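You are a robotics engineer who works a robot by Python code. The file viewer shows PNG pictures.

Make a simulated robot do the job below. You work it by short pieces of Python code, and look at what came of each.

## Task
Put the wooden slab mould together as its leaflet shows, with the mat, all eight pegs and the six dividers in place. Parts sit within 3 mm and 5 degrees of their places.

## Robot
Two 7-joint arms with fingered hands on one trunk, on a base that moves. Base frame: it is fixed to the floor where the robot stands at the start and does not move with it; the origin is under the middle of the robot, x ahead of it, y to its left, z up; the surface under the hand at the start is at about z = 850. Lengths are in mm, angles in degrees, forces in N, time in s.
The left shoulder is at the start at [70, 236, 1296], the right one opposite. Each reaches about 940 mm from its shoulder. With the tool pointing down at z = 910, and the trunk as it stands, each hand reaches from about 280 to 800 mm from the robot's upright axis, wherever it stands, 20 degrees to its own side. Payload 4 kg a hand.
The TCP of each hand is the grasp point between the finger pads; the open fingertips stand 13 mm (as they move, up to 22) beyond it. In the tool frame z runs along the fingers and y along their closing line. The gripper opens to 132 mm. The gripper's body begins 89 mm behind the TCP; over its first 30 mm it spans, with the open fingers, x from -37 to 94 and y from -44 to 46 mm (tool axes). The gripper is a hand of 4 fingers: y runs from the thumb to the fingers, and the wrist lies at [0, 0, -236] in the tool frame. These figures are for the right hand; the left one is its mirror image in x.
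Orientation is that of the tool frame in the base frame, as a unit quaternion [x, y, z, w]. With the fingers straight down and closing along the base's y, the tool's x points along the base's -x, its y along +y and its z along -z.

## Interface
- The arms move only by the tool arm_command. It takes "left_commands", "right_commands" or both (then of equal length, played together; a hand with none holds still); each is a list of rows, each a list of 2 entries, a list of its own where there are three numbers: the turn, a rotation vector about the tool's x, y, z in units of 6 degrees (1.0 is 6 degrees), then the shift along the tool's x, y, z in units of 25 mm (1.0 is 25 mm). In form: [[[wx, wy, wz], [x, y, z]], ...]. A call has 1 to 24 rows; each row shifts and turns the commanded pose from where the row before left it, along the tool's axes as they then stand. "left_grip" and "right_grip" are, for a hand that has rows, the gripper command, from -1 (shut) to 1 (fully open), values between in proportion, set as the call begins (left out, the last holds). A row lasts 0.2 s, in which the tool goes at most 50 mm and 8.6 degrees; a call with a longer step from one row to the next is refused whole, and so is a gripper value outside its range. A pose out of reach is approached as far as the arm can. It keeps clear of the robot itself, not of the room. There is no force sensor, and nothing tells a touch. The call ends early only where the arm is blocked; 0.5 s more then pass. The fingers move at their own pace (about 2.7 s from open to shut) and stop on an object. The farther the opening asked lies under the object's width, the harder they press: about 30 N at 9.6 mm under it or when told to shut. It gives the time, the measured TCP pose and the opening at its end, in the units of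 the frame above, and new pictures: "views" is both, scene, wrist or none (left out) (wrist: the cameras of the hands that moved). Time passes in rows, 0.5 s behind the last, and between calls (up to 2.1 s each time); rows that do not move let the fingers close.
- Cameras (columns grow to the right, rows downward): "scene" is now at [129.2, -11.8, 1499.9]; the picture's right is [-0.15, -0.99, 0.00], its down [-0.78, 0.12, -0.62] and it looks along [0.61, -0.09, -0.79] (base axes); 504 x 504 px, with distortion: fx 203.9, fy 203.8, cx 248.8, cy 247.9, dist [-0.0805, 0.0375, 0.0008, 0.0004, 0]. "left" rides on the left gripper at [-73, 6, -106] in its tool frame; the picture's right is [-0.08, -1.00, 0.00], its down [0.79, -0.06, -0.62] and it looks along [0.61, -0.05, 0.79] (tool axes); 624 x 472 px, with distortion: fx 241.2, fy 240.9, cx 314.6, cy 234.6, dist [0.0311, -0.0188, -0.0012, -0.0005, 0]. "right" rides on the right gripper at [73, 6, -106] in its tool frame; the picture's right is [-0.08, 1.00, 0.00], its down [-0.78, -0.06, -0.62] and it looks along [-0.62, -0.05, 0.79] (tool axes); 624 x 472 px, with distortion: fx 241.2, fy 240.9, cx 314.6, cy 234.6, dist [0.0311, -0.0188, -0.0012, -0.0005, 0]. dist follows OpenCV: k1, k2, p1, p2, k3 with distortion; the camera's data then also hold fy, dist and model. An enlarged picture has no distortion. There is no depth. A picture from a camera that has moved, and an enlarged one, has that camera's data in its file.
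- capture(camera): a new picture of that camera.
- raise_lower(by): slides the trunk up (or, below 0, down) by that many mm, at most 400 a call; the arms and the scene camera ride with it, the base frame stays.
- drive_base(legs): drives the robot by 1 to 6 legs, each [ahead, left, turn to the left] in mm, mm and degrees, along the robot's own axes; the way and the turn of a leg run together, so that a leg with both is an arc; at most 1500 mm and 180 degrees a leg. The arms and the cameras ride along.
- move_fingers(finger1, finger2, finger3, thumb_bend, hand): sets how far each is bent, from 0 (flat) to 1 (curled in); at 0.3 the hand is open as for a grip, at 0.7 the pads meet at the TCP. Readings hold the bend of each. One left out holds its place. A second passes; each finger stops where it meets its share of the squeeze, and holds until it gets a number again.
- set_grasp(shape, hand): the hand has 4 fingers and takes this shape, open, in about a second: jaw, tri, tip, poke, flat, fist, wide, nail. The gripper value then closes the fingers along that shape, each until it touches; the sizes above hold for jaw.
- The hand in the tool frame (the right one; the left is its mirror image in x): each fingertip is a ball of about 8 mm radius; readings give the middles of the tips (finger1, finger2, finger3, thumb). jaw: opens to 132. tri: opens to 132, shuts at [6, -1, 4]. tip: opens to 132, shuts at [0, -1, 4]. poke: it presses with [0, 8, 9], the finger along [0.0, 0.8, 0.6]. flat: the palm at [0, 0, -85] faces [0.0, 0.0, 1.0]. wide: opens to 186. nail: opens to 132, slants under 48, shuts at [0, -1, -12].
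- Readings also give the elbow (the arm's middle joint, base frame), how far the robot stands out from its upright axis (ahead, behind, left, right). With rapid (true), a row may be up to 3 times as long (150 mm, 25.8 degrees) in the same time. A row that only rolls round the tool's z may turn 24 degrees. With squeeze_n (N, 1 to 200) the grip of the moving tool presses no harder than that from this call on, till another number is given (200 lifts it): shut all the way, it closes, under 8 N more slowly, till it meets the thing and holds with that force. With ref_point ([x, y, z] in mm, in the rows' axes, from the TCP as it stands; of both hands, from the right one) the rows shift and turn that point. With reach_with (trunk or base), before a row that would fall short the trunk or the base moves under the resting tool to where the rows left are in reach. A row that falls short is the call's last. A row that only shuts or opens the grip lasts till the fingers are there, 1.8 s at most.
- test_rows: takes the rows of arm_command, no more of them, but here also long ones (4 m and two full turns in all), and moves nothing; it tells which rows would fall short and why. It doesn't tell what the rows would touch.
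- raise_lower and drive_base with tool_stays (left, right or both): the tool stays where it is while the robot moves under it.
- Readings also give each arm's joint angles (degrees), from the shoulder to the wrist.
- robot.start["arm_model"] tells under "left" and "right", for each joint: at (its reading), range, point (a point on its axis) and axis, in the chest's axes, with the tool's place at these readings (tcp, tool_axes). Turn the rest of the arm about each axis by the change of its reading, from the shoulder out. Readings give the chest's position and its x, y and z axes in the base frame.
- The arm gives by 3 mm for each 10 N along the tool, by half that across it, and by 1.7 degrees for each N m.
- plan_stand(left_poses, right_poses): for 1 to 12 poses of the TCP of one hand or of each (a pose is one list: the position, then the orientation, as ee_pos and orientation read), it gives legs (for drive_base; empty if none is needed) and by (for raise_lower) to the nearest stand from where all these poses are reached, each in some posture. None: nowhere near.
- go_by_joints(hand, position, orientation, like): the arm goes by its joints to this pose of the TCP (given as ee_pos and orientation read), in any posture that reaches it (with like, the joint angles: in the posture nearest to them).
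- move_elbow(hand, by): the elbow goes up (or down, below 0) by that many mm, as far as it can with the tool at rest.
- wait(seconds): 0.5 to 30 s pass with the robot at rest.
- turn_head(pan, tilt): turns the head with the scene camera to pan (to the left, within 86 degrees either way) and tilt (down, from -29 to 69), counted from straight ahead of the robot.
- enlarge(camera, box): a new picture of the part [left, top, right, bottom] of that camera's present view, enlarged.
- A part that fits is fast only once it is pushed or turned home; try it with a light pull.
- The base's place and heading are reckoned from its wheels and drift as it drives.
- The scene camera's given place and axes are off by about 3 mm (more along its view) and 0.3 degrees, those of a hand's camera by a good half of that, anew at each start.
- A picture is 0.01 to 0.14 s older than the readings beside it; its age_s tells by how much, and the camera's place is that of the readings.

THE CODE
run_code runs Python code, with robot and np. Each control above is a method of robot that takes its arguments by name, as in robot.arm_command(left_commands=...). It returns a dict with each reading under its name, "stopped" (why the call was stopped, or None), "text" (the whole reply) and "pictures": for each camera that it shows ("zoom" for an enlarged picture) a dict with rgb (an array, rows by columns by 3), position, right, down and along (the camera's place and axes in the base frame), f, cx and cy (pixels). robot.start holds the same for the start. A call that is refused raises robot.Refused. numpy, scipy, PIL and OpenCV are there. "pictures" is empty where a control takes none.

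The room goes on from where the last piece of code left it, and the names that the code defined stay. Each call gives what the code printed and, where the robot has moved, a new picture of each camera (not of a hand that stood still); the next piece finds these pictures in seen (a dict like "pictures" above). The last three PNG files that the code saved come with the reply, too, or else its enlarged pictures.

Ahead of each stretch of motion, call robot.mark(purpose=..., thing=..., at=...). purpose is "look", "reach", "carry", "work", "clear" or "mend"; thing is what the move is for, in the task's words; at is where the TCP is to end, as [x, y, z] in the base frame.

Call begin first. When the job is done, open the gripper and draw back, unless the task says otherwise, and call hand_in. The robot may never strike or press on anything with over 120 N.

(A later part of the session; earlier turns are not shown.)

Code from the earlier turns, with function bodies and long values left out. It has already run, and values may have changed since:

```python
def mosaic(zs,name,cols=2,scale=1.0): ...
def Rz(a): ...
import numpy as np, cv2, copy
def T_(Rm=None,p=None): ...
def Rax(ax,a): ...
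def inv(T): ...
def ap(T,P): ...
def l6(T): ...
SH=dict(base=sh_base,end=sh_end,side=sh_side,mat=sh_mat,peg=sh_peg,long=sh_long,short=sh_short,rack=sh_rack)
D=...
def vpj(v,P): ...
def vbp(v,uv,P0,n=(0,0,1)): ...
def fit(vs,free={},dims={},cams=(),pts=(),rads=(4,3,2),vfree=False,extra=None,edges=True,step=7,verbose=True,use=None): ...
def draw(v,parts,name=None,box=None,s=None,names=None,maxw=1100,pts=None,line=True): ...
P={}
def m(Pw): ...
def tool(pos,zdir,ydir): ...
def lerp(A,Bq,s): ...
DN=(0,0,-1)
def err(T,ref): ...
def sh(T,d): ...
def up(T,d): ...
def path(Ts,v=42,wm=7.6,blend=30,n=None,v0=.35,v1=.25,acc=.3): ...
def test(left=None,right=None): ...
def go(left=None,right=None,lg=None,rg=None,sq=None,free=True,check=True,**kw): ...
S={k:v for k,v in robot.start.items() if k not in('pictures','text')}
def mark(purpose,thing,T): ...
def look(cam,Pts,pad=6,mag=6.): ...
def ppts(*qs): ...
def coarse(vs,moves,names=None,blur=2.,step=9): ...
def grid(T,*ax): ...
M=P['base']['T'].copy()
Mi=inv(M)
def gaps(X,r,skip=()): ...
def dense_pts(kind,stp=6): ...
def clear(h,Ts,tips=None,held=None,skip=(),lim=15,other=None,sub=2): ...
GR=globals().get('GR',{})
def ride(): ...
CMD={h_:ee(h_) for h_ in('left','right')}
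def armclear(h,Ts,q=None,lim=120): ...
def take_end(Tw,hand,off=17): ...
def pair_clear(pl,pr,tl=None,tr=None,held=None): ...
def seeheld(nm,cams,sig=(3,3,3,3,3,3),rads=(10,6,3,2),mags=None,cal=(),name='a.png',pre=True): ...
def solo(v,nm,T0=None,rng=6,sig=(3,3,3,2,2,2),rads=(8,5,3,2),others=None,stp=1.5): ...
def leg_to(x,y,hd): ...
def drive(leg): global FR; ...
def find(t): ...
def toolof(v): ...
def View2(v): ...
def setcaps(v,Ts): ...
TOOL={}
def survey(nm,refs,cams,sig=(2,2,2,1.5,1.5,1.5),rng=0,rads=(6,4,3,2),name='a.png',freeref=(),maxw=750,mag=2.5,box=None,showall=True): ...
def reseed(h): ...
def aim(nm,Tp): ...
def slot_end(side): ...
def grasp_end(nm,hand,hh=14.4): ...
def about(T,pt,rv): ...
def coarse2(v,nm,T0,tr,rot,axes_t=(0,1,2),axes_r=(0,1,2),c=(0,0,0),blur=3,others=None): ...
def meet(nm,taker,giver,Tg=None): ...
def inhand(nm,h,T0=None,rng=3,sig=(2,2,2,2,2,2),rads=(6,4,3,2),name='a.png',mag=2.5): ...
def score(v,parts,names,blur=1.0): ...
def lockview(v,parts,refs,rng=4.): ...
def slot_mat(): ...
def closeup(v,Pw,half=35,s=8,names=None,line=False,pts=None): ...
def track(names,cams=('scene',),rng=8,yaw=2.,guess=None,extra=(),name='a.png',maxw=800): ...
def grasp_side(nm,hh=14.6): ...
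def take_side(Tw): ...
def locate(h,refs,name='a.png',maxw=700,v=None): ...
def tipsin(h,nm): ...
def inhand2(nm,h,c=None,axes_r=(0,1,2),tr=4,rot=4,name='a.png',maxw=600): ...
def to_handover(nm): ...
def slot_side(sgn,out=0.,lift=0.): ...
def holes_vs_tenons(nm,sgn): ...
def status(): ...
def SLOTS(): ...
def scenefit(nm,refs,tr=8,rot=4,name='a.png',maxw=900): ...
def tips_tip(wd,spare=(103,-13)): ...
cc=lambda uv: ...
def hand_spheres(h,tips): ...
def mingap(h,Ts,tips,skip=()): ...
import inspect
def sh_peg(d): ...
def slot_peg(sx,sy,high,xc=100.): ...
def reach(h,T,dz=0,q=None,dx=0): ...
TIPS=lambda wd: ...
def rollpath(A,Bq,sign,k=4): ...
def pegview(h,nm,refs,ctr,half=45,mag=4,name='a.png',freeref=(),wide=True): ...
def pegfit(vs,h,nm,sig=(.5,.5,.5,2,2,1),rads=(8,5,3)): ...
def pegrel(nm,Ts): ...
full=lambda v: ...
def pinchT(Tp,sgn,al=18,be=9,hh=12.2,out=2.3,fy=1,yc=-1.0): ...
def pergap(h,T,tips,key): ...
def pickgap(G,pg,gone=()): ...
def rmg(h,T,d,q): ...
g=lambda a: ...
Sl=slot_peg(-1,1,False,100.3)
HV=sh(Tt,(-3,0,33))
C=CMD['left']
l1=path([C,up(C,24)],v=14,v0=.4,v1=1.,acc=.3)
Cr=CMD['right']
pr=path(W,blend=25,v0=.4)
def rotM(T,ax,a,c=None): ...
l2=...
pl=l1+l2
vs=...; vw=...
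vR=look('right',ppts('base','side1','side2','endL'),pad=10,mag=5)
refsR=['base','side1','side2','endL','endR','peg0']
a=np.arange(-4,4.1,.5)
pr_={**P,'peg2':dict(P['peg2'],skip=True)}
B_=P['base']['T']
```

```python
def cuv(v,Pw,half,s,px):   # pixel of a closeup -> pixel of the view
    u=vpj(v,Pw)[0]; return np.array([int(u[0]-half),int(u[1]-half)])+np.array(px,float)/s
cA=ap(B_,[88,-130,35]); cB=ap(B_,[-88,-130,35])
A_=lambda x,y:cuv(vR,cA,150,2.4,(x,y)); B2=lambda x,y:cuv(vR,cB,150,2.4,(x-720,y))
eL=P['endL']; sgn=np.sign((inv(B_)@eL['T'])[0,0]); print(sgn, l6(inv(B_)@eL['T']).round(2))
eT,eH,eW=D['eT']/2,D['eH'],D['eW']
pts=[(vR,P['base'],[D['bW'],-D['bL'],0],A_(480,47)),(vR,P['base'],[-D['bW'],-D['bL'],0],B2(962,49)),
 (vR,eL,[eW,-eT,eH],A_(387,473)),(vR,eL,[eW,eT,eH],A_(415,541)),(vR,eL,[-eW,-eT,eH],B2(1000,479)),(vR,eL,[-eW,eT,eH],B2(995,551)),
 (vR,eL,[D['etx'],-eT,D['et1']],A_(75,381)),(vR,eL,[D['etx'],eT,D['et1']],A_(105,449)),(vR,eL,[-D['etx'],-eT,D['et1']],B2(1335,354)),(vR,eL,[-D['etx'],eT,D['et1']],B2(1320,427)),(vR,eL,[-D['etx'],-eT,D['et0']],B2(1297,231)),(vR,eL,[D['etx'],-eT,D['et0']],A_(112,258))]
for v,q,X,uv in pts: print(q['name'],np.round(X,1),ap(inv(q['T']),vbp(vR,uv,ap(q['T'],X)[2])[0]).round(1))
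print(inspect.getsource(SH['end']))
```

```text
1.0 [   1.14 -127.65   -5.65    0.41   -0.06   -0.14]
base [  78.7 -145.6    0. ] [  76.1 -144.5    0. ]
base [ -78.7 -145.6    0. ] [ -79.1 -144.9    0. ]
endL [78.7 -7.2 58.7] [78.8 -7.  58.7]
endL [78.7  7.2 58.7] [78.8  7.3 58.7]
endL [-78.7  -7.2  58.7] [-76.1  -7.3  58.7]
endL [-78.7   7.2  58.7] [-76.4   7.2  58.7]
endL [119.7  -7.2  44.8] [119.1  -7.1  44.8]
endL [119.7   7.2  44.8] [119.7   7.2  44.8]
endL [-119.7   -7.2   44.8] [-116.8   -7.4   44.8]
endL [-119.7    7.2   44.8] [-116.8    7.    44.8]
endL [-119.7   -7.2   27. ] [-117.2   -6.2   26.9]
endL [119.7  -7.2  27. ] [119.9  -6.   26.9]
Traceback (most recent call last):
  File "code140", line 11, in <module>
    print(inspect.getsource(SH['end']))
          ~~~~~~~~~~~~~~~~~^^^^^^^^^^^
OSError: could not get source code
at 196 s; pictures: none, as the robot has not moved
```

```python
vR['dv'][:]=0
Pc={k:dict(q,T=q['T'].copy()) for k,q in P.items()}
pts2=[(v,Pc[q['name']] if q['name'] in Pc else None,X,uv) for v,q,X,uv in pts]
fit([(vR,Pc)],[(Pc['endL'],[1.5,.3,.1,.5,.1,.1])],pts=pts2,edges=False,rads=(3,),vfree=True); print(vR['dv'].round(2))
fit([(vR,Pc)],[(Pc['endL'],[1.5,.3,.1,.5,.1,.1])],pts=pts2,rads=(3,2),vfree=True,use=['base','endL']); print(vR['dv'].round(2))
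for k in ('side1','side2'):
    a=np.arange(-4,4.1,.4); Pc[k]['T']=coarse([(vR,Pc)],grid(Pc[k]['T'],a,0,0,0,np.arange(-1.5,1.6,.5),np.arange(-.6,.7,.3)),[k],blur=1.5,step=8)@Pc[k]['T']
fit([(vR,Pc)],[(Pc[k],[1,1,.1,.1,1,.5]) for k in ('side1','side2')]+[(Pc['endR'],[1.5,.3,.1,.5,.1,.1])],rads=(4,3,2),use=['side1','side2','endR'])
for k,T in SLOTS().items(): print(' ',k,err(Pc[k]['T'],T).round(2))
draw(vR,Pc,'a.png',maxw=1300,names=refsR);
```

```text
points rms 0.66
  endL moved [ 2.85  0.07  0.02 -0.02 -0.    0.03] sd [0.23 0.26 0.1  0.33 0.08 0.09]
[ 2.88 -0.28 -1.03  0.04  0.19  0.26]
edges 460 median |r| 0.45 px
points rms 0.70
  endL moved [ 0.22  0.29  0.05 -0.08  0.03  0.04] sd [0.09 0.2  0.09 0.24 0.07 0.08]
[ 3.9   0.91 -1.05  0.18  0.03  0.28]
edges 383 median |r| 0.39 px
  side1 moved [-0.05  0.74  0.    0.09 -0.01  0.05] sd [0.13 0.36 0.1  0.07 0.11 0.04]
  side2 moved [ 0.51 -0.2   0.01 -0.01 -0.31 -0.11] sd [0.21 0.36 0.1  0.07 0.14 0.07]
  endR moved [-0.99  0.03 -0.01 -0.07  0.01  0.  ] sd [0.08 0.28 0.1  0.46 0.09 0.1 ]
  endL [ 4.21  0.56  0.54  0.31 -0.03 -0.06]
  endR [ 2.24  0.25  0.43  0.28 -0.   -0.13]
  mat [-0.01 -0.07  0.42  0.02  0.04 -0.09]
  side2 [ 3.52 -1.   -0.07 -0.    0.16  0.41]
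  side1 [-2.82  1.26 -0.22  0.21 -0.08  0.66]
a.png box 5 25 scale 1.513
at 196 s; pictures: a.png
```

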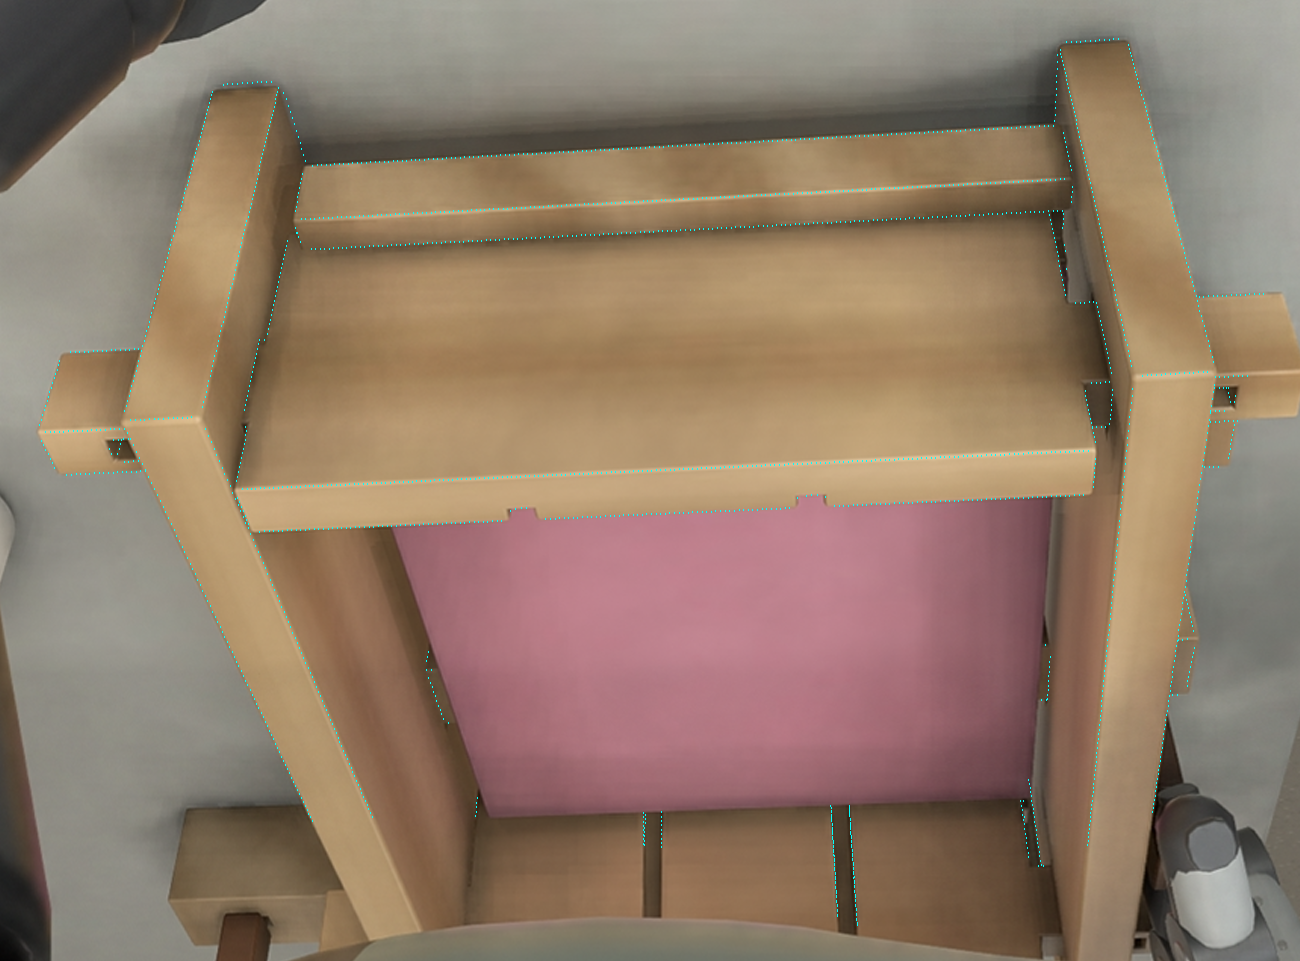

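```python
vS=look('scene',ppts('base','side1','side2','endL','l1','k0'),pad=8); View2(vS); setcaps(vS,{'left':TOOL['left']})
stat=['k0','k1','k2','k3','l0','l1']
fit([(vS,P)],[],rads=(4,3,2),vfree=True,use=stat); print(vS['dv'].round(2))
bx=lambda v,Pts,pad=20:(lambda u:[u[:,0].min()-pad,u[:,1].min()-pad,u[:,0].max()+pad,u[:,1].max()+pad])(vpj(v,Pts))
box=bx(vS,ap(B_,[[125,-165,55],[-125,-165,-20],[-125,-20,-20],[125,-20,55]]))
mosaic([draw(vS,P,box=box,maxw=900,line=False),draw(vS,P,box=box,maxw=900,names=refsR+['mat'])],'a.png')
```

```text
edges 815 median |r| 0.16 px
[ 0.13 -0.09  0.22 -0.01 -0.    0.  ]
at 196 s; pictures: a.png
```

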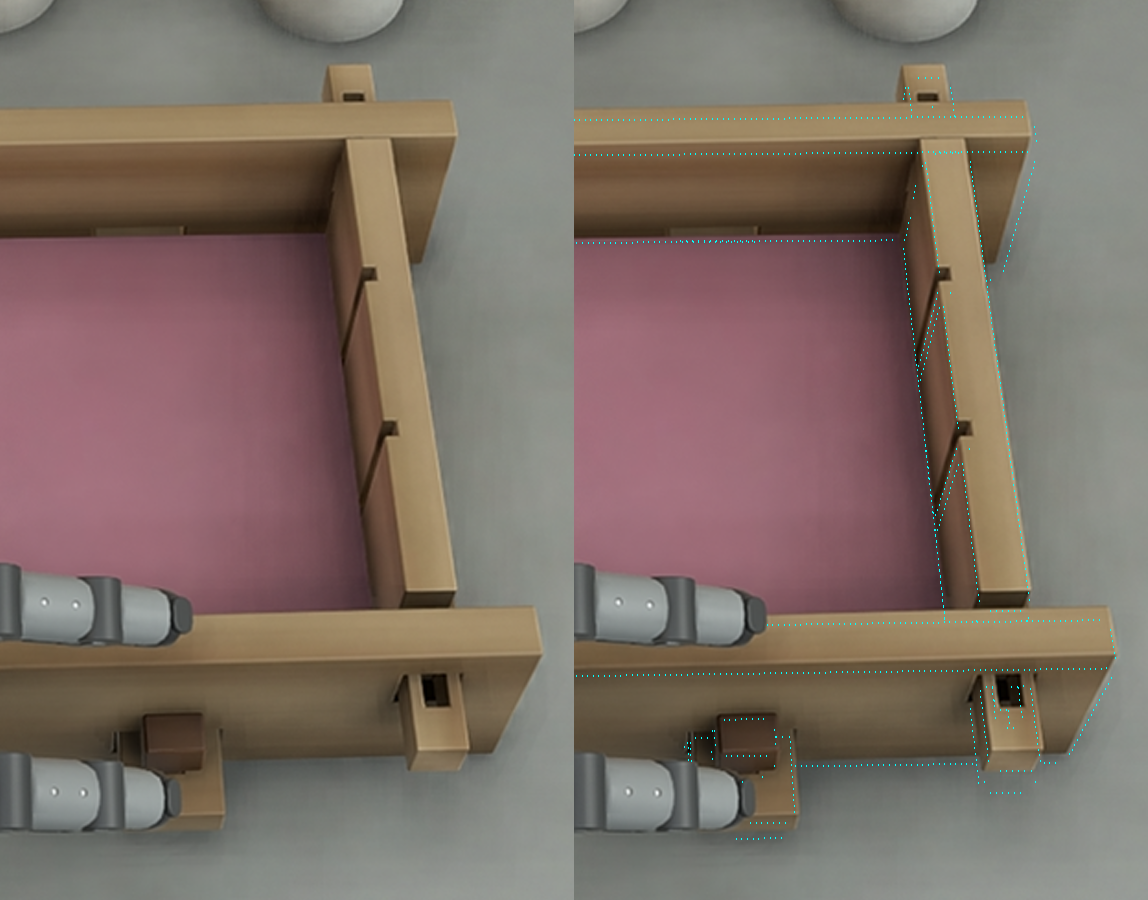

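```python
MOULD=['base','mat','endL','endR','side1','side2','peg0']
def status():
    print('base',l6(Mi@P['base']['T']).round(2))
    for k,T in SLOTS().items(): print(' ',k,l6(inv(P['base']['T'])@P[k]['T']@inv(T)@P['base']['T']).round(2) if False else np.r_[ap(inv(P['base']['T']),P[k]['T'][:3,3])-ap(inv(P['base']['T']),T[:3,3]),err(P[k]['T'],T)[3:]].round(2))
a=np.arange(-1,5.1,.5); G=coarse([(vS,P)],grid(P['base']['T'],a,np.arange(-2,2.1,.5),0,0,0,np.arange(-.4,2.1,.2)),['base','mat','peg0'],blur=1.,step=6)
print(l6(inv(P['base']['T'])@G@P['base']['T']))
for k in MOULD: P[k]['T']=G@(Pc[k]['T'] if k in('endL','endR','side1','side2') else P[k]['T'])
pr_={**P,'peg2':dict(P['peg2'],skip=True)}
fr=[(P['base'],[1,1,.01,.01,.01,.5]),(P['mat'],[1,1,.01,.01,.01,.5])]+[(P[k],[1.5,.7,.05,.2,.3,.5]) for k in('endL','endR')]+[(P[k],[1.5,1,.05,.05,.7,.6]) for k in('side1','side2')]+[(P['peg0'],[1,.7,.3,1,1,2])]
fit([(vS,pr_)],fr,rads=(4,3,2),use=MOULD,verbose=False); status()
for v in (vR,vw): lockview(v,pr_,MOULD+stat+['rack'],rng=5.); print(v['dv'].round(2))
fit([(vS,pr_),(vR,pr_),(vw,pr_),(vs,pr_)],fr,rads=(4,3,2),vfree=True,use=MOULD+stat+['rack']); status()
mosaic([draw(vS,P,maxw=900,names=MOULD),draw(vR,P,maxw=900,names=MOULD),draw(vw,P,maxw=900,names=MOULD+['rack']),draw(vs,P,maxw=800,box=full(vs),names=MOULD)],'a.png')
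```

```text
[1.5 0.  0.  0.  0.  0.8]
base [-34.39   0.38  -0.01  -0.01  -0.02   0.61]
  endL [ 4.15  0.39  0.53  0.37  0.05 -0.1 ]
  endR [1.67 0.46 0.43 0.28 0.   0.11]
  mat [-0.1   0.07  0.42  0.02  0.04 -0.01]
  side2 [ 4.83 -0.24 -0.08  0.01 -0.48  0.28]
  side1 [-2.27  0.95 -0.22  0.21 -0.1   0.62]
[-0.28  0.61 -0.81  0.14  0.15 -0.06]
[ 0.43 -0.19 -0.49  0.16 -0.   -0.06]
edges 3493 median |r| 0.35 px
  base moved [ 0.06 -0.04 -0.    0.    0.   -0.03] sd [0.12 0.1  0.01 0.01 0.01 0.03]
  mat moved [-0.01 -0.02  0.    0.   -0.   -0.  ] sd [0.14 0.14 0.01 0.01 0.01 0.07]
  endL moved [ 0.01  0.09  0.02  0.04 -0.08  0.03] sd [0.12 0.13 0.04 0.13 0.04 0.04]
  endR moved [-1.67  0.28  0.01 -0.01 -0.1  -0.28] sd [0.16 0.15 0.05 0.14 0.06 0.05]
  side1 moved [ 0.1  -0.34 -0.04 -0.08 -0.11 -0.13] sd [0.13 0.11 0.04 0.03 0.06 0.03]
  side2 moved [-0.17  0.12 -0.02 -0.    0.14 -0.03] sd [0.2  0.15 0.05 0.04 0.11 0.06]
  peg0 moved [-0.31  0.01  0.23  1.16  0.51  1.35] sd [0.21 0.21 0.2  0.55 0.53 0.87]
base [-34.33   0.33  -0.01  -0.01  -0.01   0.58]
  endL [ 4.17  0.52  0.56  0.41 -0.04 -0.04]
  endR [ 3.2   0.23  0.43  0.28  0.1  -0.13]
  mat [-0.17  0.09  0.43  0.02  0.04  0.02]
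  side2 [ 4.6  -0.03 -0.09  0.   -0.34  0.28]
  side1 [-2.23  0.6  -0.26  0.13 -0.21  0.53]
at 196 s; pictures: a.png
```

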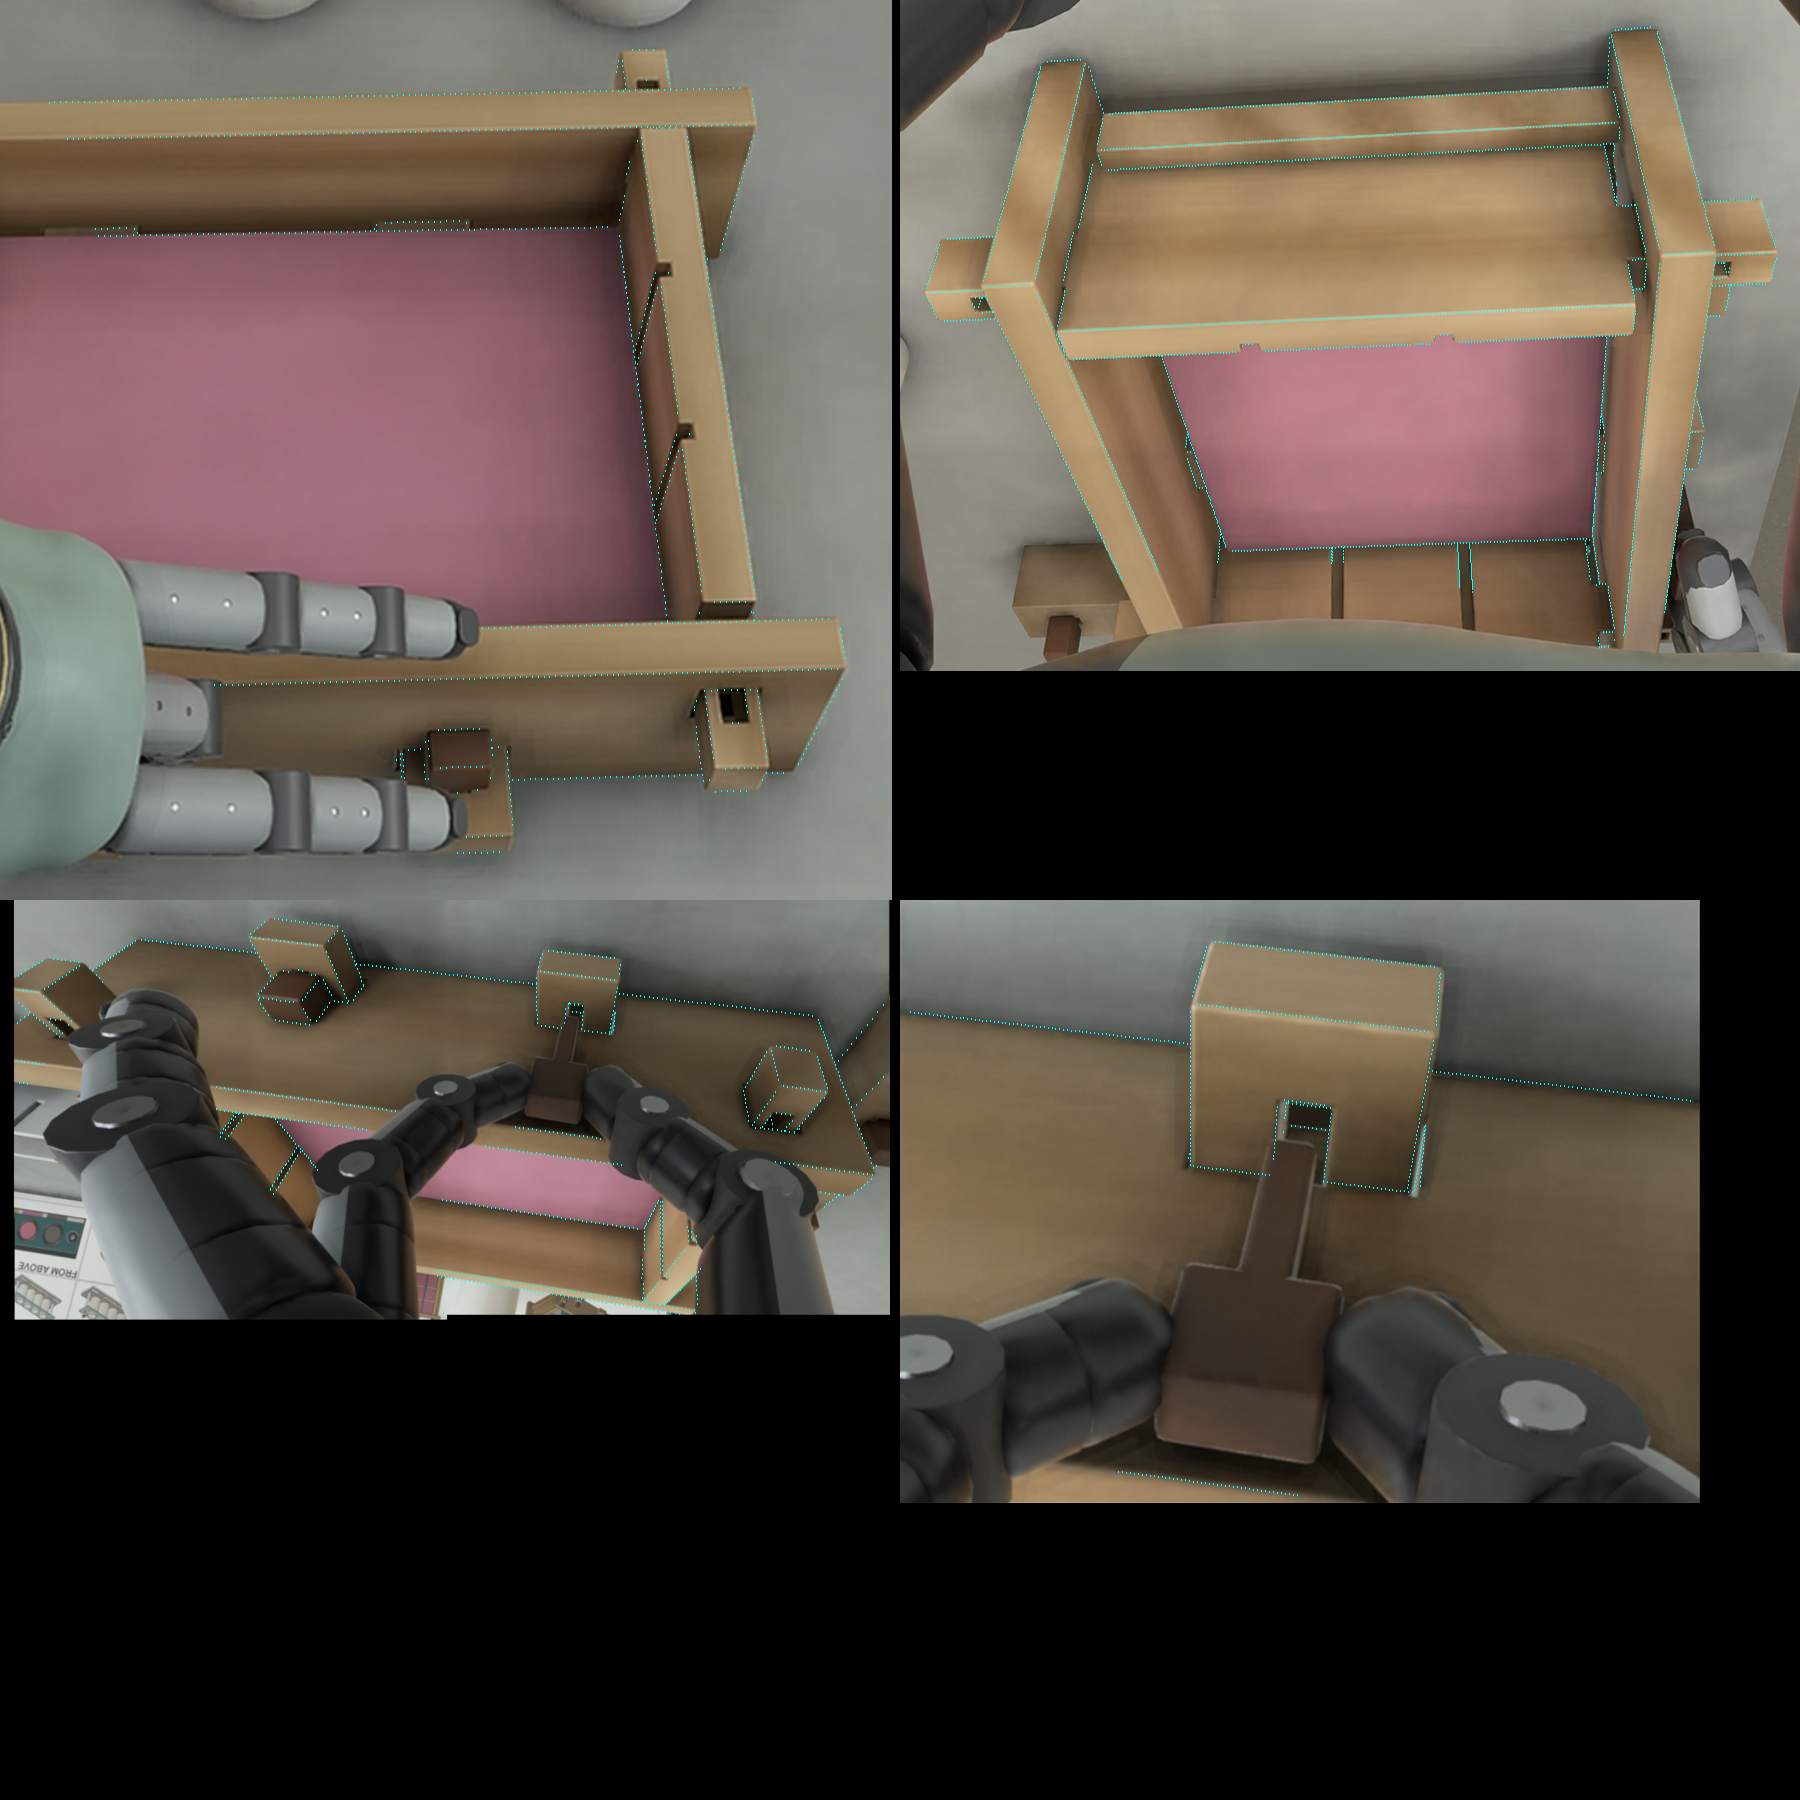

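```python
tr=S['right_fingertips']; Pold=P['side1']['T'].copy()
P['side1']['T']=M@T_(None,[-35.9-85.7-1.2,0.6,-26.6])
dn=[lerp(a,b,u) for a,b in zip([Cr]+pr[:5],pr[:6]) for u in (0,.5)]
print([pergap('right',T,tr,'side1') for T in dn]); print([m(T[:3,3]).round(0).tolist() for T in pr[:6]])
P['side1']['T']=Pold
TOOL['left']=toolof(vw); pegfit(vs,'left','peg2',sig=(.4,.5,.4,1,1,1)); pegrel('peg2',slot_peg(-1,1,False,100.8))
print(ap(inv(P['base']['T'])@P['side1']['T'],[[-7.03,55,z] for z in (26.6,50,80)]).round(2), ap(inv(P['base']['T'])@P['side2']['T'],[[7.03,0,z] for z in (26.6,50,80)]).round(2))
TOOL['right']=toolof(vR); print(err(TOOL['right'],CMD['right']), tr)
```

```text
[[29.5, 0.8, 5.9, -0.0], [31.3, 1.7, 14.0, 0.8], [34.7, 2.7, 22.0, 1.5], [39.1, 1.3, 30.3, -2.8], [44.6, 6.3, 38.5, 0.4], [49.9, 13.4, 45.7, 9.3], [55.6, 21.6, 52.9, 18.3], [58.6, 25.9, 56.2, 23.8], [61.6, 30.3, 59.6, 30.4], [62.3, 31.7, 60.0, 34.8], [62.9, 33.3, 60.5, 39.8], [63.4, 35.1, 61.0, 45.5]]
[[-142.0, -55.0, 50.0], [-135.0, -66.0, 68.0], [-124.0, -82.0, 86.0], [-113.0, -103.0, 95.0], [-103.0, -128.0, 98.0], [-92.0, -153.0, 101.0]]
edges 133 median |r| 0.47 px
  peg2 moved [ 0.06 -0.89  0.89 -0.04 -0.16 -1.35] sd [0.2  0.03 0.21 0.1  0.21 0.25]
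tips in peg2 [[-29.0, -96.0, 35.0], [-2.0, -14.6, 13.0], [14.0, -100.3, 51.2], [-1.6, 15.8, 10.1]]
peg2 head [-4.18 -0.44 34.65] tip [-3.84 -0.15 11.15] rot [ 0.71 -0.83 -1.6 ]
[[-95.61  55.47  -0.18]
 [-95.69  55.42  23.22]
 [-95.8   55.36  53.22]] [[97.22  0.   -0.06]
 [97.08  0.   23.34]
 [96.9   0.   53.34]]
[ 0.96  1.22  1.69 -0.18 -0.06  0.1 ] [[23.0, 102.4, -13.4], [-0.3, 23.4, 4.9], [-22.5, 103.5, -14.4], [-0.8, -26.2, 4.1]]
at 196 s; pictures: none, as the robot has not moved
```

```python
def clear2(h,Ts,tips=None,held=None,skip=(),lim=15):
    """gap per row, from the present pose on, also for a path that cuts its corners"""
    Ts=[CMD[h]]+list(Ts); s=hand_spheres(h,S[h+'_fingertips'] if tips is None else tips)
    if held: hp=ap(GR[held][1],dense_pts(P[held]['kind']));skip=tuple(skip)+(held,)
    def g(T):
        a=gaps(ap(T,s[:,:3]),s[:,3],skip)
        if held: a.update({'p-'+k:v for k,v in gaps(ap(T,hp),0,skip).items()})
        k=min(a,key=a.get); return a[k],k
    out=[]
    for i in range(1,len(Ts)):
        c=[lerp(Ts[i-1],Ts[i],u) for u in (.25,.5,.75,1)]
        if i<len(Ts)-1: c.append(lerp(lerp(Ts[i-1],Ts[i],.4),lerp(Ts[i],Ts[i+1],.6),.5))
        v,k=min(g(T) for T in c); out.append('%s %.1f'%(k,v) if v<lim else '-')
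    print(h,len(Ts)-1,'rows:',' | '.join(out))
reseed('left'); reseed('right'); B_=P['base']['T']
Sl=slot_peg(-1,1,False,101.); Tt=aim('peg2',Sl@T_(Rz(-.6)))
pl=path([CMD['left'],up(Tt,D['psl']+2.5)],v=6,n=4)
Rr=B_[:3,:3]@Rax('y',10)@tool([0,0,0],DN,(-1,0,0))[:3,:3]
PS=T_(Rr,ap(B_,[97.2+8.1+5,18,8.5])-Rr@np.array(tr[3])); print(ap(inv(B_)@PS,tr).round(1))
pr=path([CMD['right'],up(PS,110),up(PS,35),PS],blend=[45,10],v1=.2); clear2('right',pr); clear2('left',pl,held='peg2'); armclear('right',pr); pair_clear(pl,pr); print(test(left=pl,right=pr+[sh(PS,(-14,0,0))]))
```

```text
[[-13.3  -5.8  48.1]
 [ 61.3  17.5  16.3]
 [-14.2  39.7  49.2]
 [110.3  18.    8.5]]
right 15 rows: - | - | - | - | - | - | - | - | - | - | - | side2 11.6 | side2 5.3 | side2 5.2 | mat 4.3
left 4 rows: side1 1.4 | side1 0.2 | side1 -1.0 | side1 -1.5
right arm gaps: [('tubeA', 119, 14)] end q [  94.   -6. -122.   63.  -66.   27.  -20.] miss 0.0
hand-hand [274, 251, 217, 182, 148, 118, 93, 75, 64, 65, 68, 65, 66, 71, 73]
True
at 196 s; pictures: scene
```

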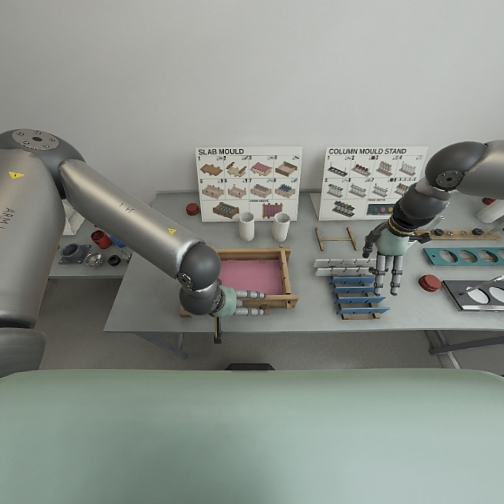

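```python
Sl=slot_peg(-1,1,False,102.4); Tt=aim('peg2',Sl@T_(Rz(-.6)))
pl=path([CMD['left'],up(Tt,D['psl']+3)],v=6,n=4)
PS=T_(Rr,ap(B_,[97.2+8.1+8,18,10])-Rr@np.array(tr[3]))
pr=path([CMD['right'],up(PS,110),up(PS,35),PS],blend=[45,10],v1=.2); clear2('right',pr)
mark('mend','side walls (close the mould up again)',PS)
go(left=pl,right=pr,free=False); ride()
vR=locate('right',['base','side1','side2','endR','mat'],name=None); print(ap(inv(B_)@TOOL['right'],S['right_fingertips']).round(1))
vw,vs=pegview('left','peg2',['base','side1','endR','peg0'],ap(P['peg2']['T'],[0,0,-18]),half=50); pegfit(vs,'left','peg2',sig=(.4,1,.4,1,1,1)); pegrel('peg2',Sl)
mosaic([draw(vs,P,maxw=700,box=full(vs),names=['peg2','base','side1']),draw(vR,P,maxw=900,names=MOULD)],'a.png')
```

```text
right 15 rows: - | - | - | - | - | - | - | - | - | - | - | side2 14.9 | side2 8.3 | side2 8.2 | mat 5.8
left M-pos [-139.4   57.5   42.4] w 103.7 q [97, 20, -118, 138, -66, -32, 115] elbow [-72. 314. 456.] | off (M axes) [ 1.16  0.83  0.03 -0.31 -0.13 -0.18]
right M-pos [55.3 18.8 17.9] w 117.6 q [94, -6, -122, 63, -66, 27, -20] elbow [ -73. -187.  444.] | off (M axes) [ 1.61  0.4  -0.71 -0.14  0.    0.09]
edges 563 median |r| 0.44 px
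dv [ 0.57 -0.37 -1.13 -0.06  0.04 -0.05] tool - cmd [ 0.29 -0.39  0.2  -0.07  0.02 -0.05]
[[-10.   -6.1  49.8]
 [ 64.6  17.1  18. ]
 [-10.9  39.4  51. ]
 [113.6  17.6  10.2]]
edges 741 median |r| 0.62 px
left dv [-2.3  -0.61 -0.1  -0.01  0.01 -0.04] tool-cmd [ 0.18 -0.11 -0.63 -0.3  -0.05 -0.18]
edges 129 median |r| 0.28 px
  peg2 moved [-0.23 -0.09  0.31 -0.04 -0.96  0.05] sd [0.19 0.03 0.19 0.1  0.27 0.25]
tips in peg2 [[-28.2, -95.9, 35.1], [-1.6, -14.5, 12.7], [15.0, -100.3, 50.6], [-1.2, 15.9, 9.8]]
peg2 head [-0.03 -0.29 26.19] tip [ 0.38 -0.44  2.69] rot [-0.34 -1.02 -0.72]
at 200 s; pictures: scene, right, left, a.png
```

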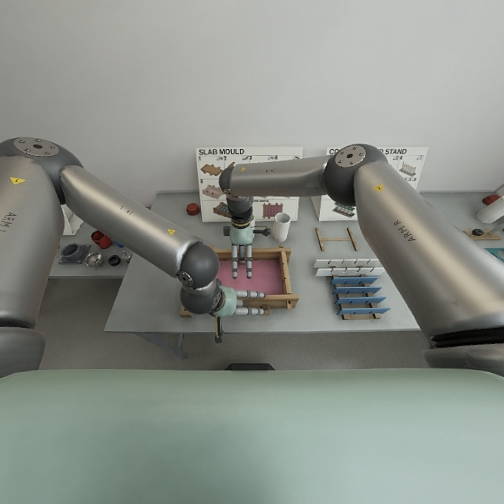

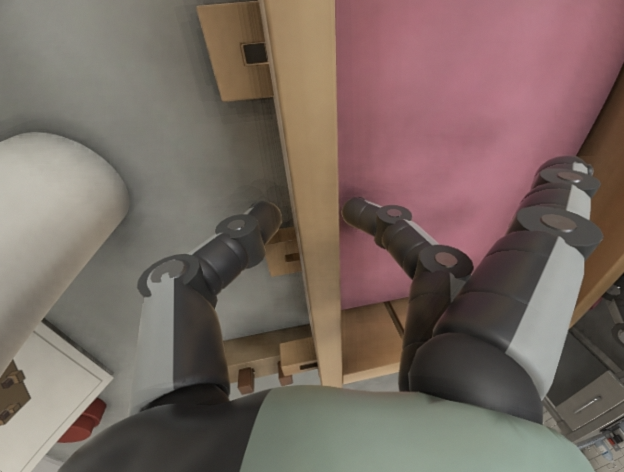

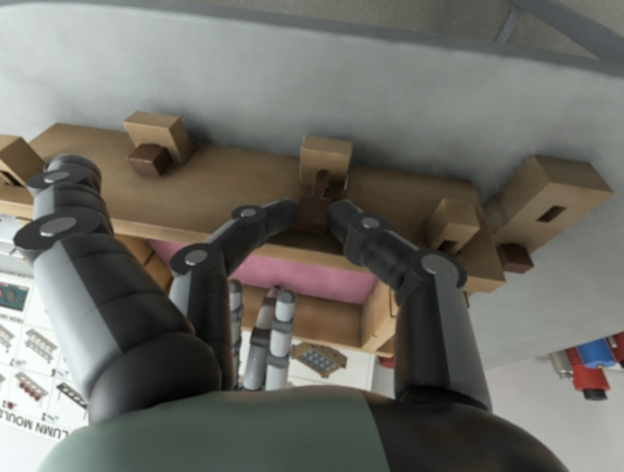

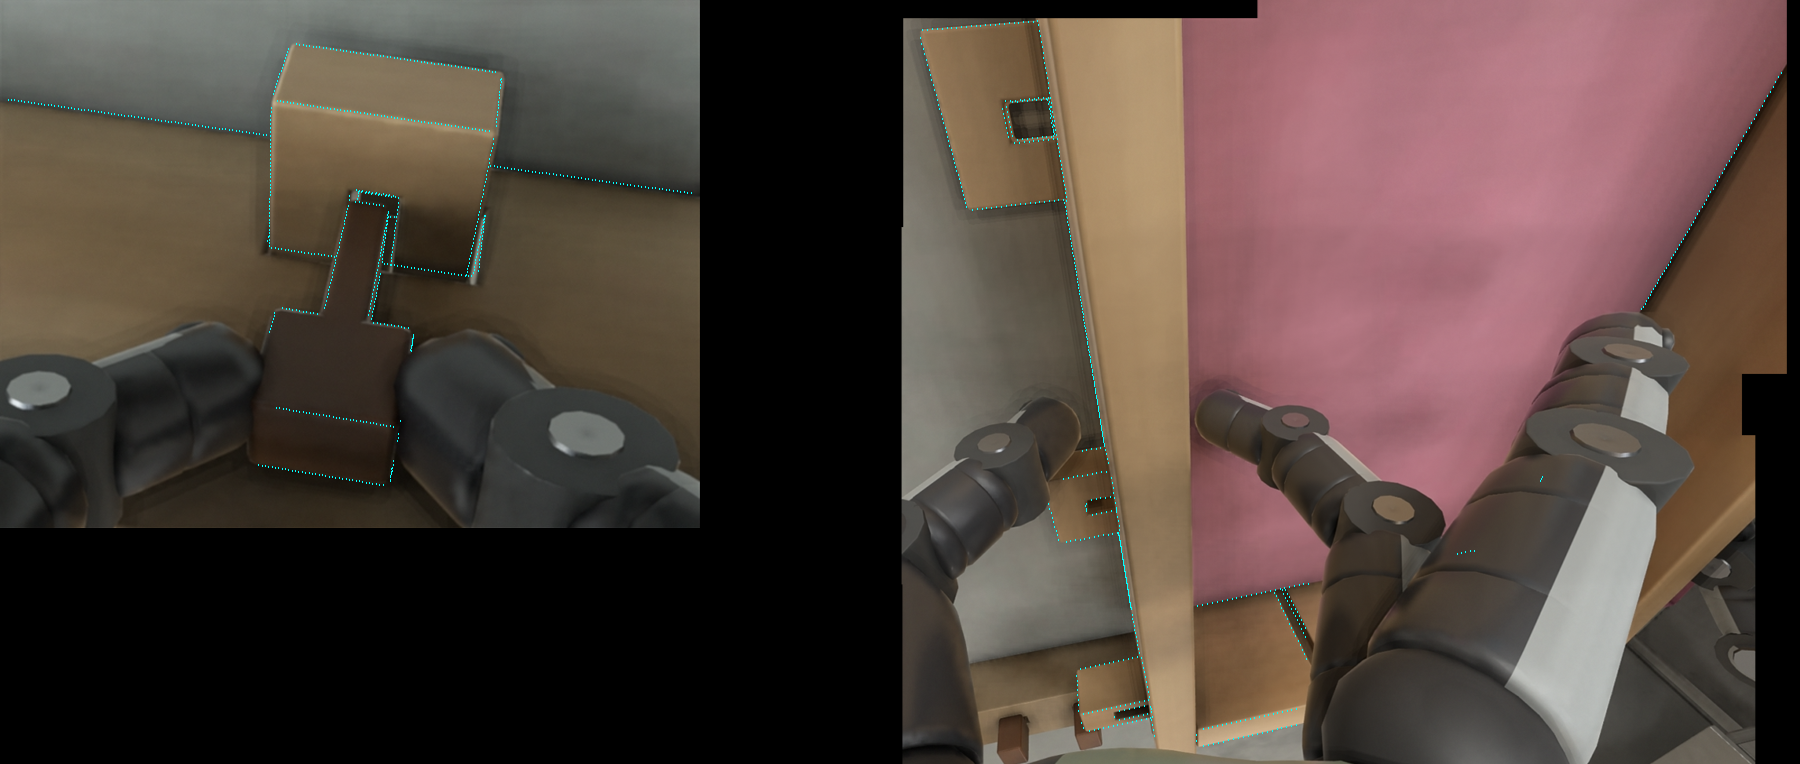

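```python
C=CMD['right']; ex=P['base']['T'][:3,0]
mv=lambda T,d:T_(None,d)@T
pr=[mv(C,-ex*d) for d in (3,7,10,12.5,14.5,16.2,17.3)]
mark('mend','side walls (close the mould up again)',pr[-1]); go(right=pr,free=False); print(S['right_fingertips'],S['left_fingertips'])
def remeasure(cams=('scene','right','left'),guess=None,name='a.png',extra=('rack',)):
    ride(); vv=[]
    for c in cams:
        v=look(c,ppts('base','side1','side2','endL','endR',*(('l1','k0','rack') if c=='scene' else ())),pad=8,mag=6 if c=='scene' else 3)
        if v is None: continue
        View2(v); setcaps(v,{}); vv.append(v)
    return vv
vv=remeasure(); mosaic([draw(v,P,maxw=900,line=False,names=MOULD) for v in vv],'a.png')
```

```text
right M-pos [38.5 18.  17.1] w 118.0 q [94, -4, -120, 68, -66, 24, -18] elbow [ -72. -198.  444.] | off (M axes) [ 2.07 -0.21 -1.51 -0.04 -0.24  0.01]
[[23.0, 102.4, -13.4], [-0.3, 23.4, 4.9], [-22.5, 103.5, -14.4], [0.3, -27.3, 5.4]] [[-23.1, 100.3, -12.1], [0.0, 16.6, 5.3], [22.4, 106.6, -16.3], [0.6, -13.9, 4.3]]
at 202 s; pictures: scene, right, a.png
```

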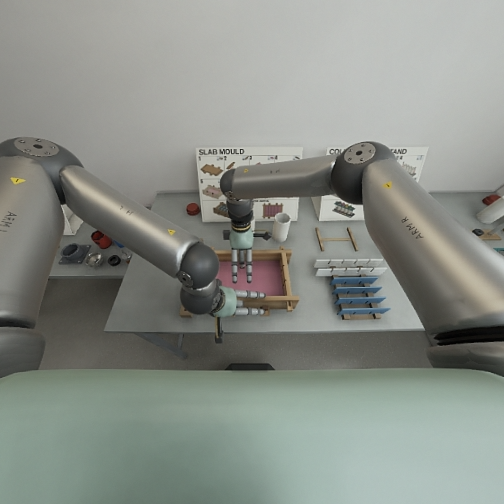

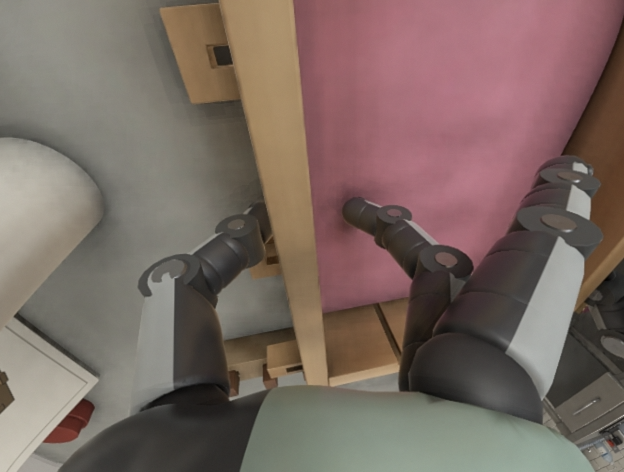

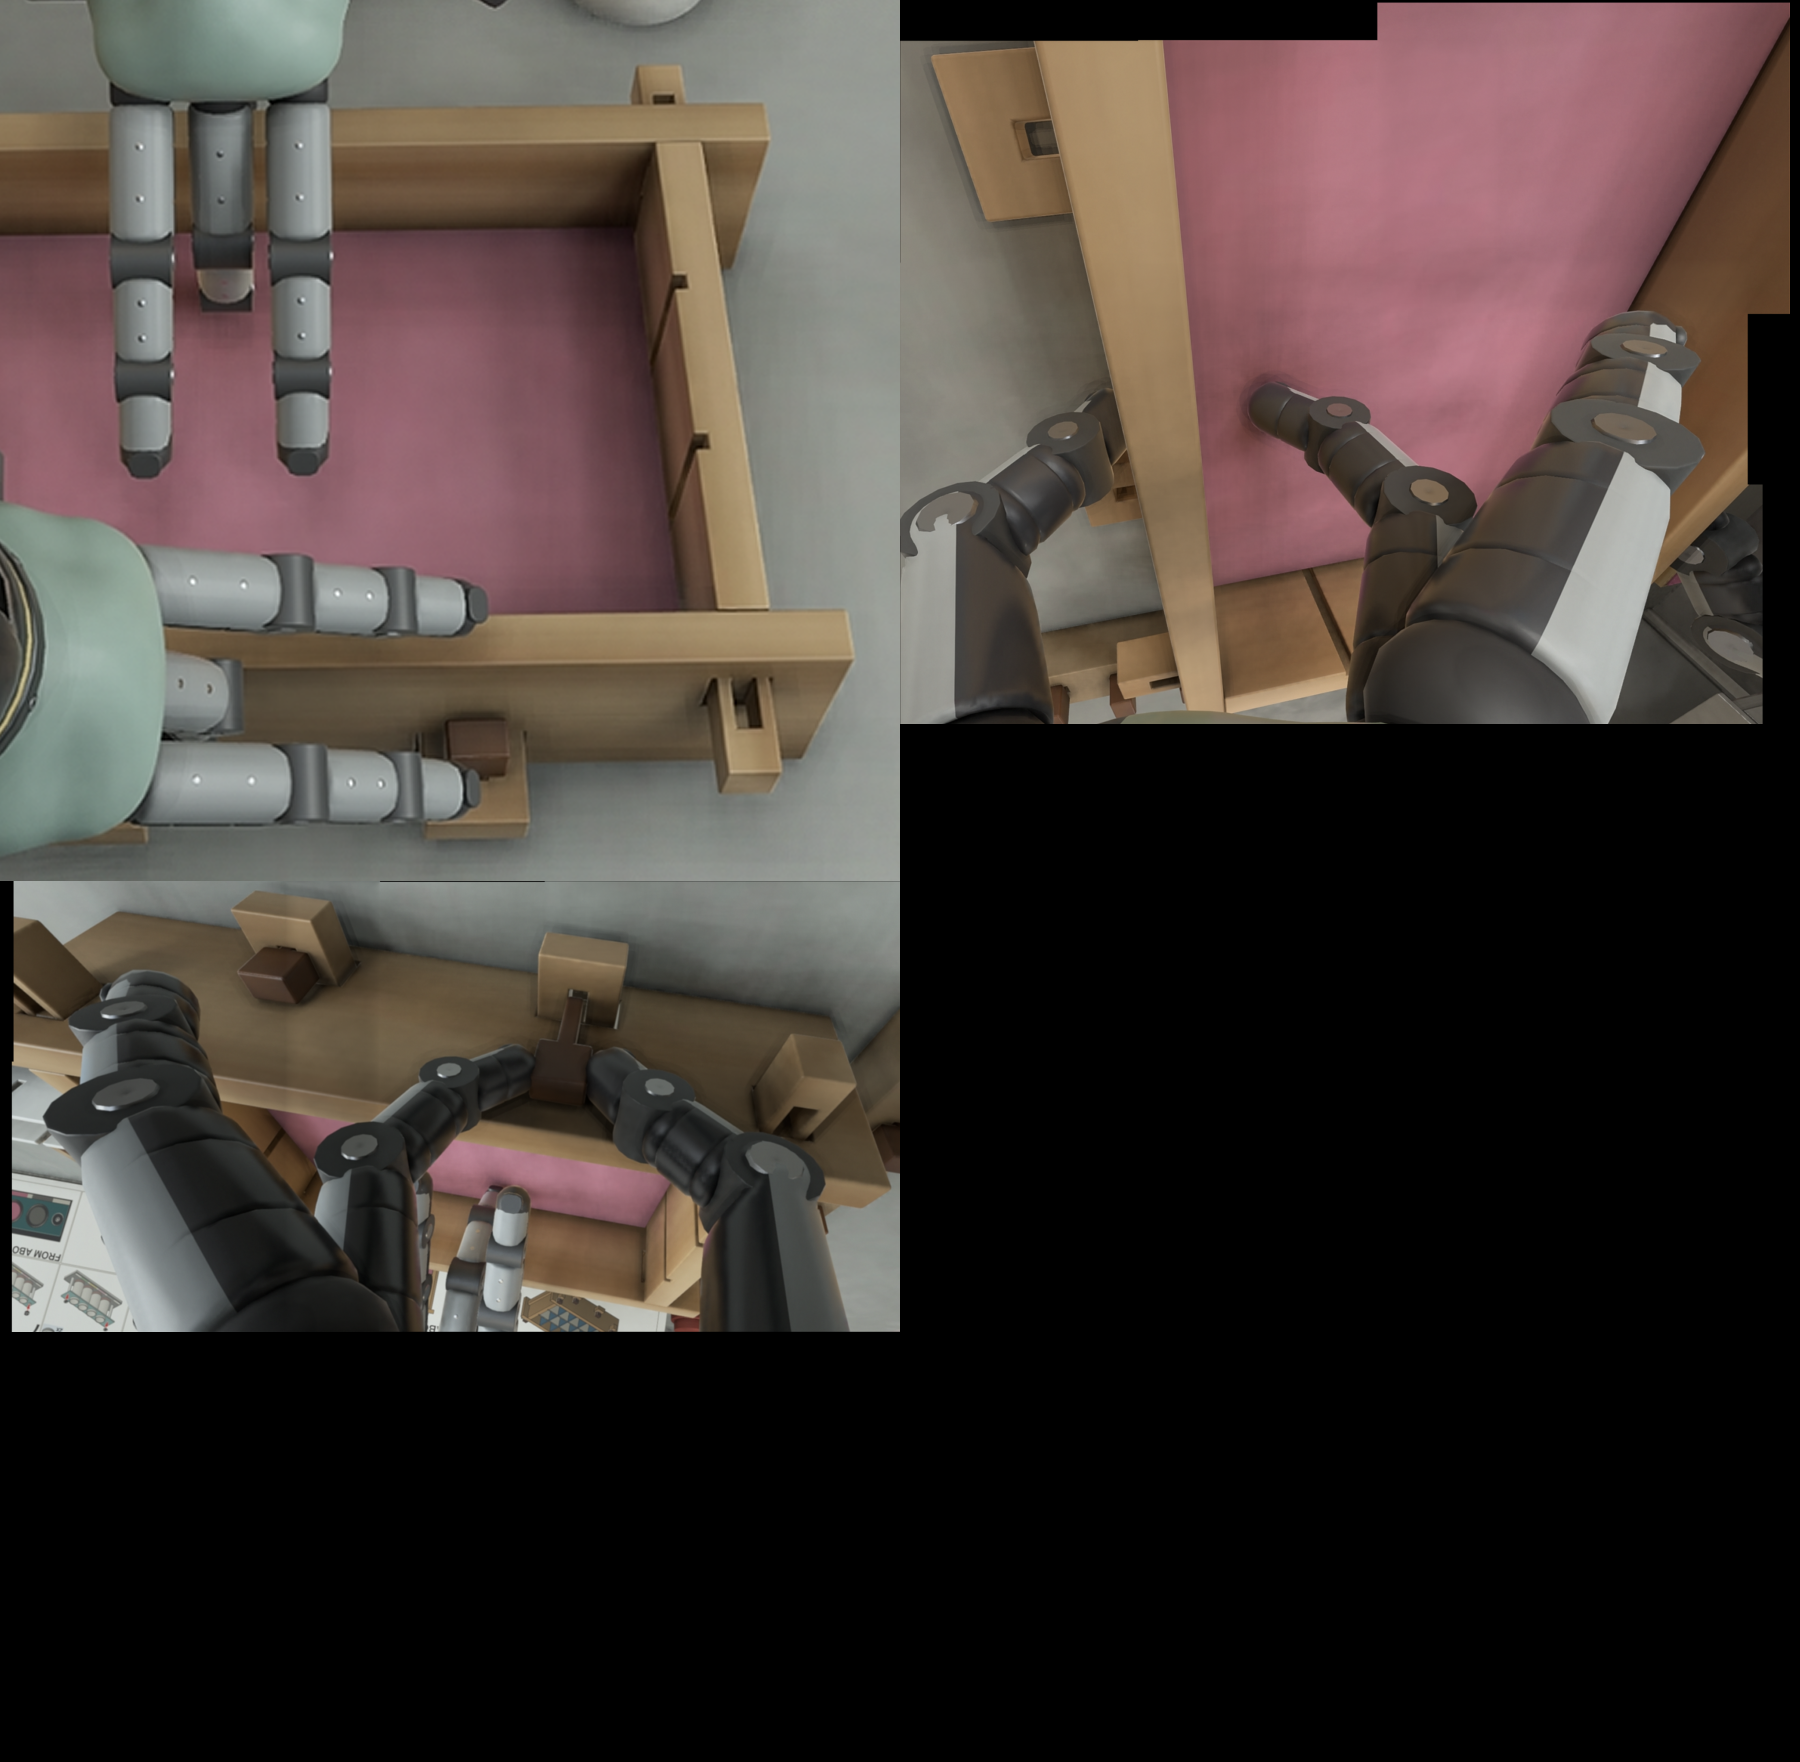

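```python
def mouldfit(vv,extra=(),pegs=(),nominal=False,rng=4.,name='a.png',maxw=800):
    vS=vv[0]; held={k:dict(P[k],skip=True) for k in GR}
    fit([(vS,{**P,**held})],[],rads=(4,3,2),vfree=True,use=stat+['rack'],verbose=False)
    if nominal:
        for k,T in SLOTS().items(): P[k]['T']=T.copy()
    if rng:
        a=np.arange(-rng,rng+.1,.5); G=coarse([(vS,P)],grid(P['base']['T'],a,np.arange(-1.5,1.6,.5),0,0,0,np.arange(-1,1.1,.2)),MOULD,blur=1.,step=8)
        for k in MOULD: P[k]['T']=G@P[k]['T']
    pr_={**P,**held}
    fr=[(P['base'],[1,1,.01,.01,.01,.5]),(P['mat'],[1,1,.01,.01,.01,.5])]+[(P[k],[1.5,.7,.05,.2,.3,.5]) for k in('endL','endR')]+[(P[k],[1.5,1,.05,.05,.7,.6]) for k in('side1','side2')]+[(P[k],[1,.7,.3,1,1,2]) for k in pegs]
    fit([(vS,pr_)],fr,rads=(4,3,2),use=MOULD,verbose=False)
    for v in vv[1:]:
        v['dv'][:]=0; lockview(v,pr_,MOULD+['rack'],rng=4.); setcaps(v,{}); print(v['cam'],v['dv'].round(2))
    fit([(v,pr_) for v in vv],fr,rads=(4,3,2),vfree=True,use=MOULD+stat+['rack'],verbose=False); status()
    for v in vv[1:]: TOOL[v['cam']]=toolof(v)
    for k in pegs: print(' ',k,l6(inv(P['base']['T'])@P[k]['T']).round(2))
    if name: mosaic([draw(v,P,maxw=maxw,names=MOULD) for v in vv],name,cols=2)
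mouldfit(vv,pegs=['peg0'],nominal=True)
```

```text
right [-0.07 -1.22 -1.18 -0.03  0.04 -0.03]
left [-2.53 -1.36  0.33 -0.17 -0.01 -0.11]
base [-36.95   0.18  -0.01  -0.01  -0.01   0.44]
  endL [ 0.67 -0.03 -0.01  0.19  0.08 -0.03]
  endR [ 0.18  0.1   0.05  0.06  0.03 -0.07]
  mat [ 0.73  0.25  0.    0.   -0.   -0.14]
  side2 [ 1.33 -0.46 -0.01 -0.01 -0.92  0.33]
  side1 [-0.24  0.54 -0.02  0.03 -0.18  0.06]
  peg0 [-101.48  -55.12    0.77    0.16    1.92    1.65]
at 202 s; pictures: a.png
```

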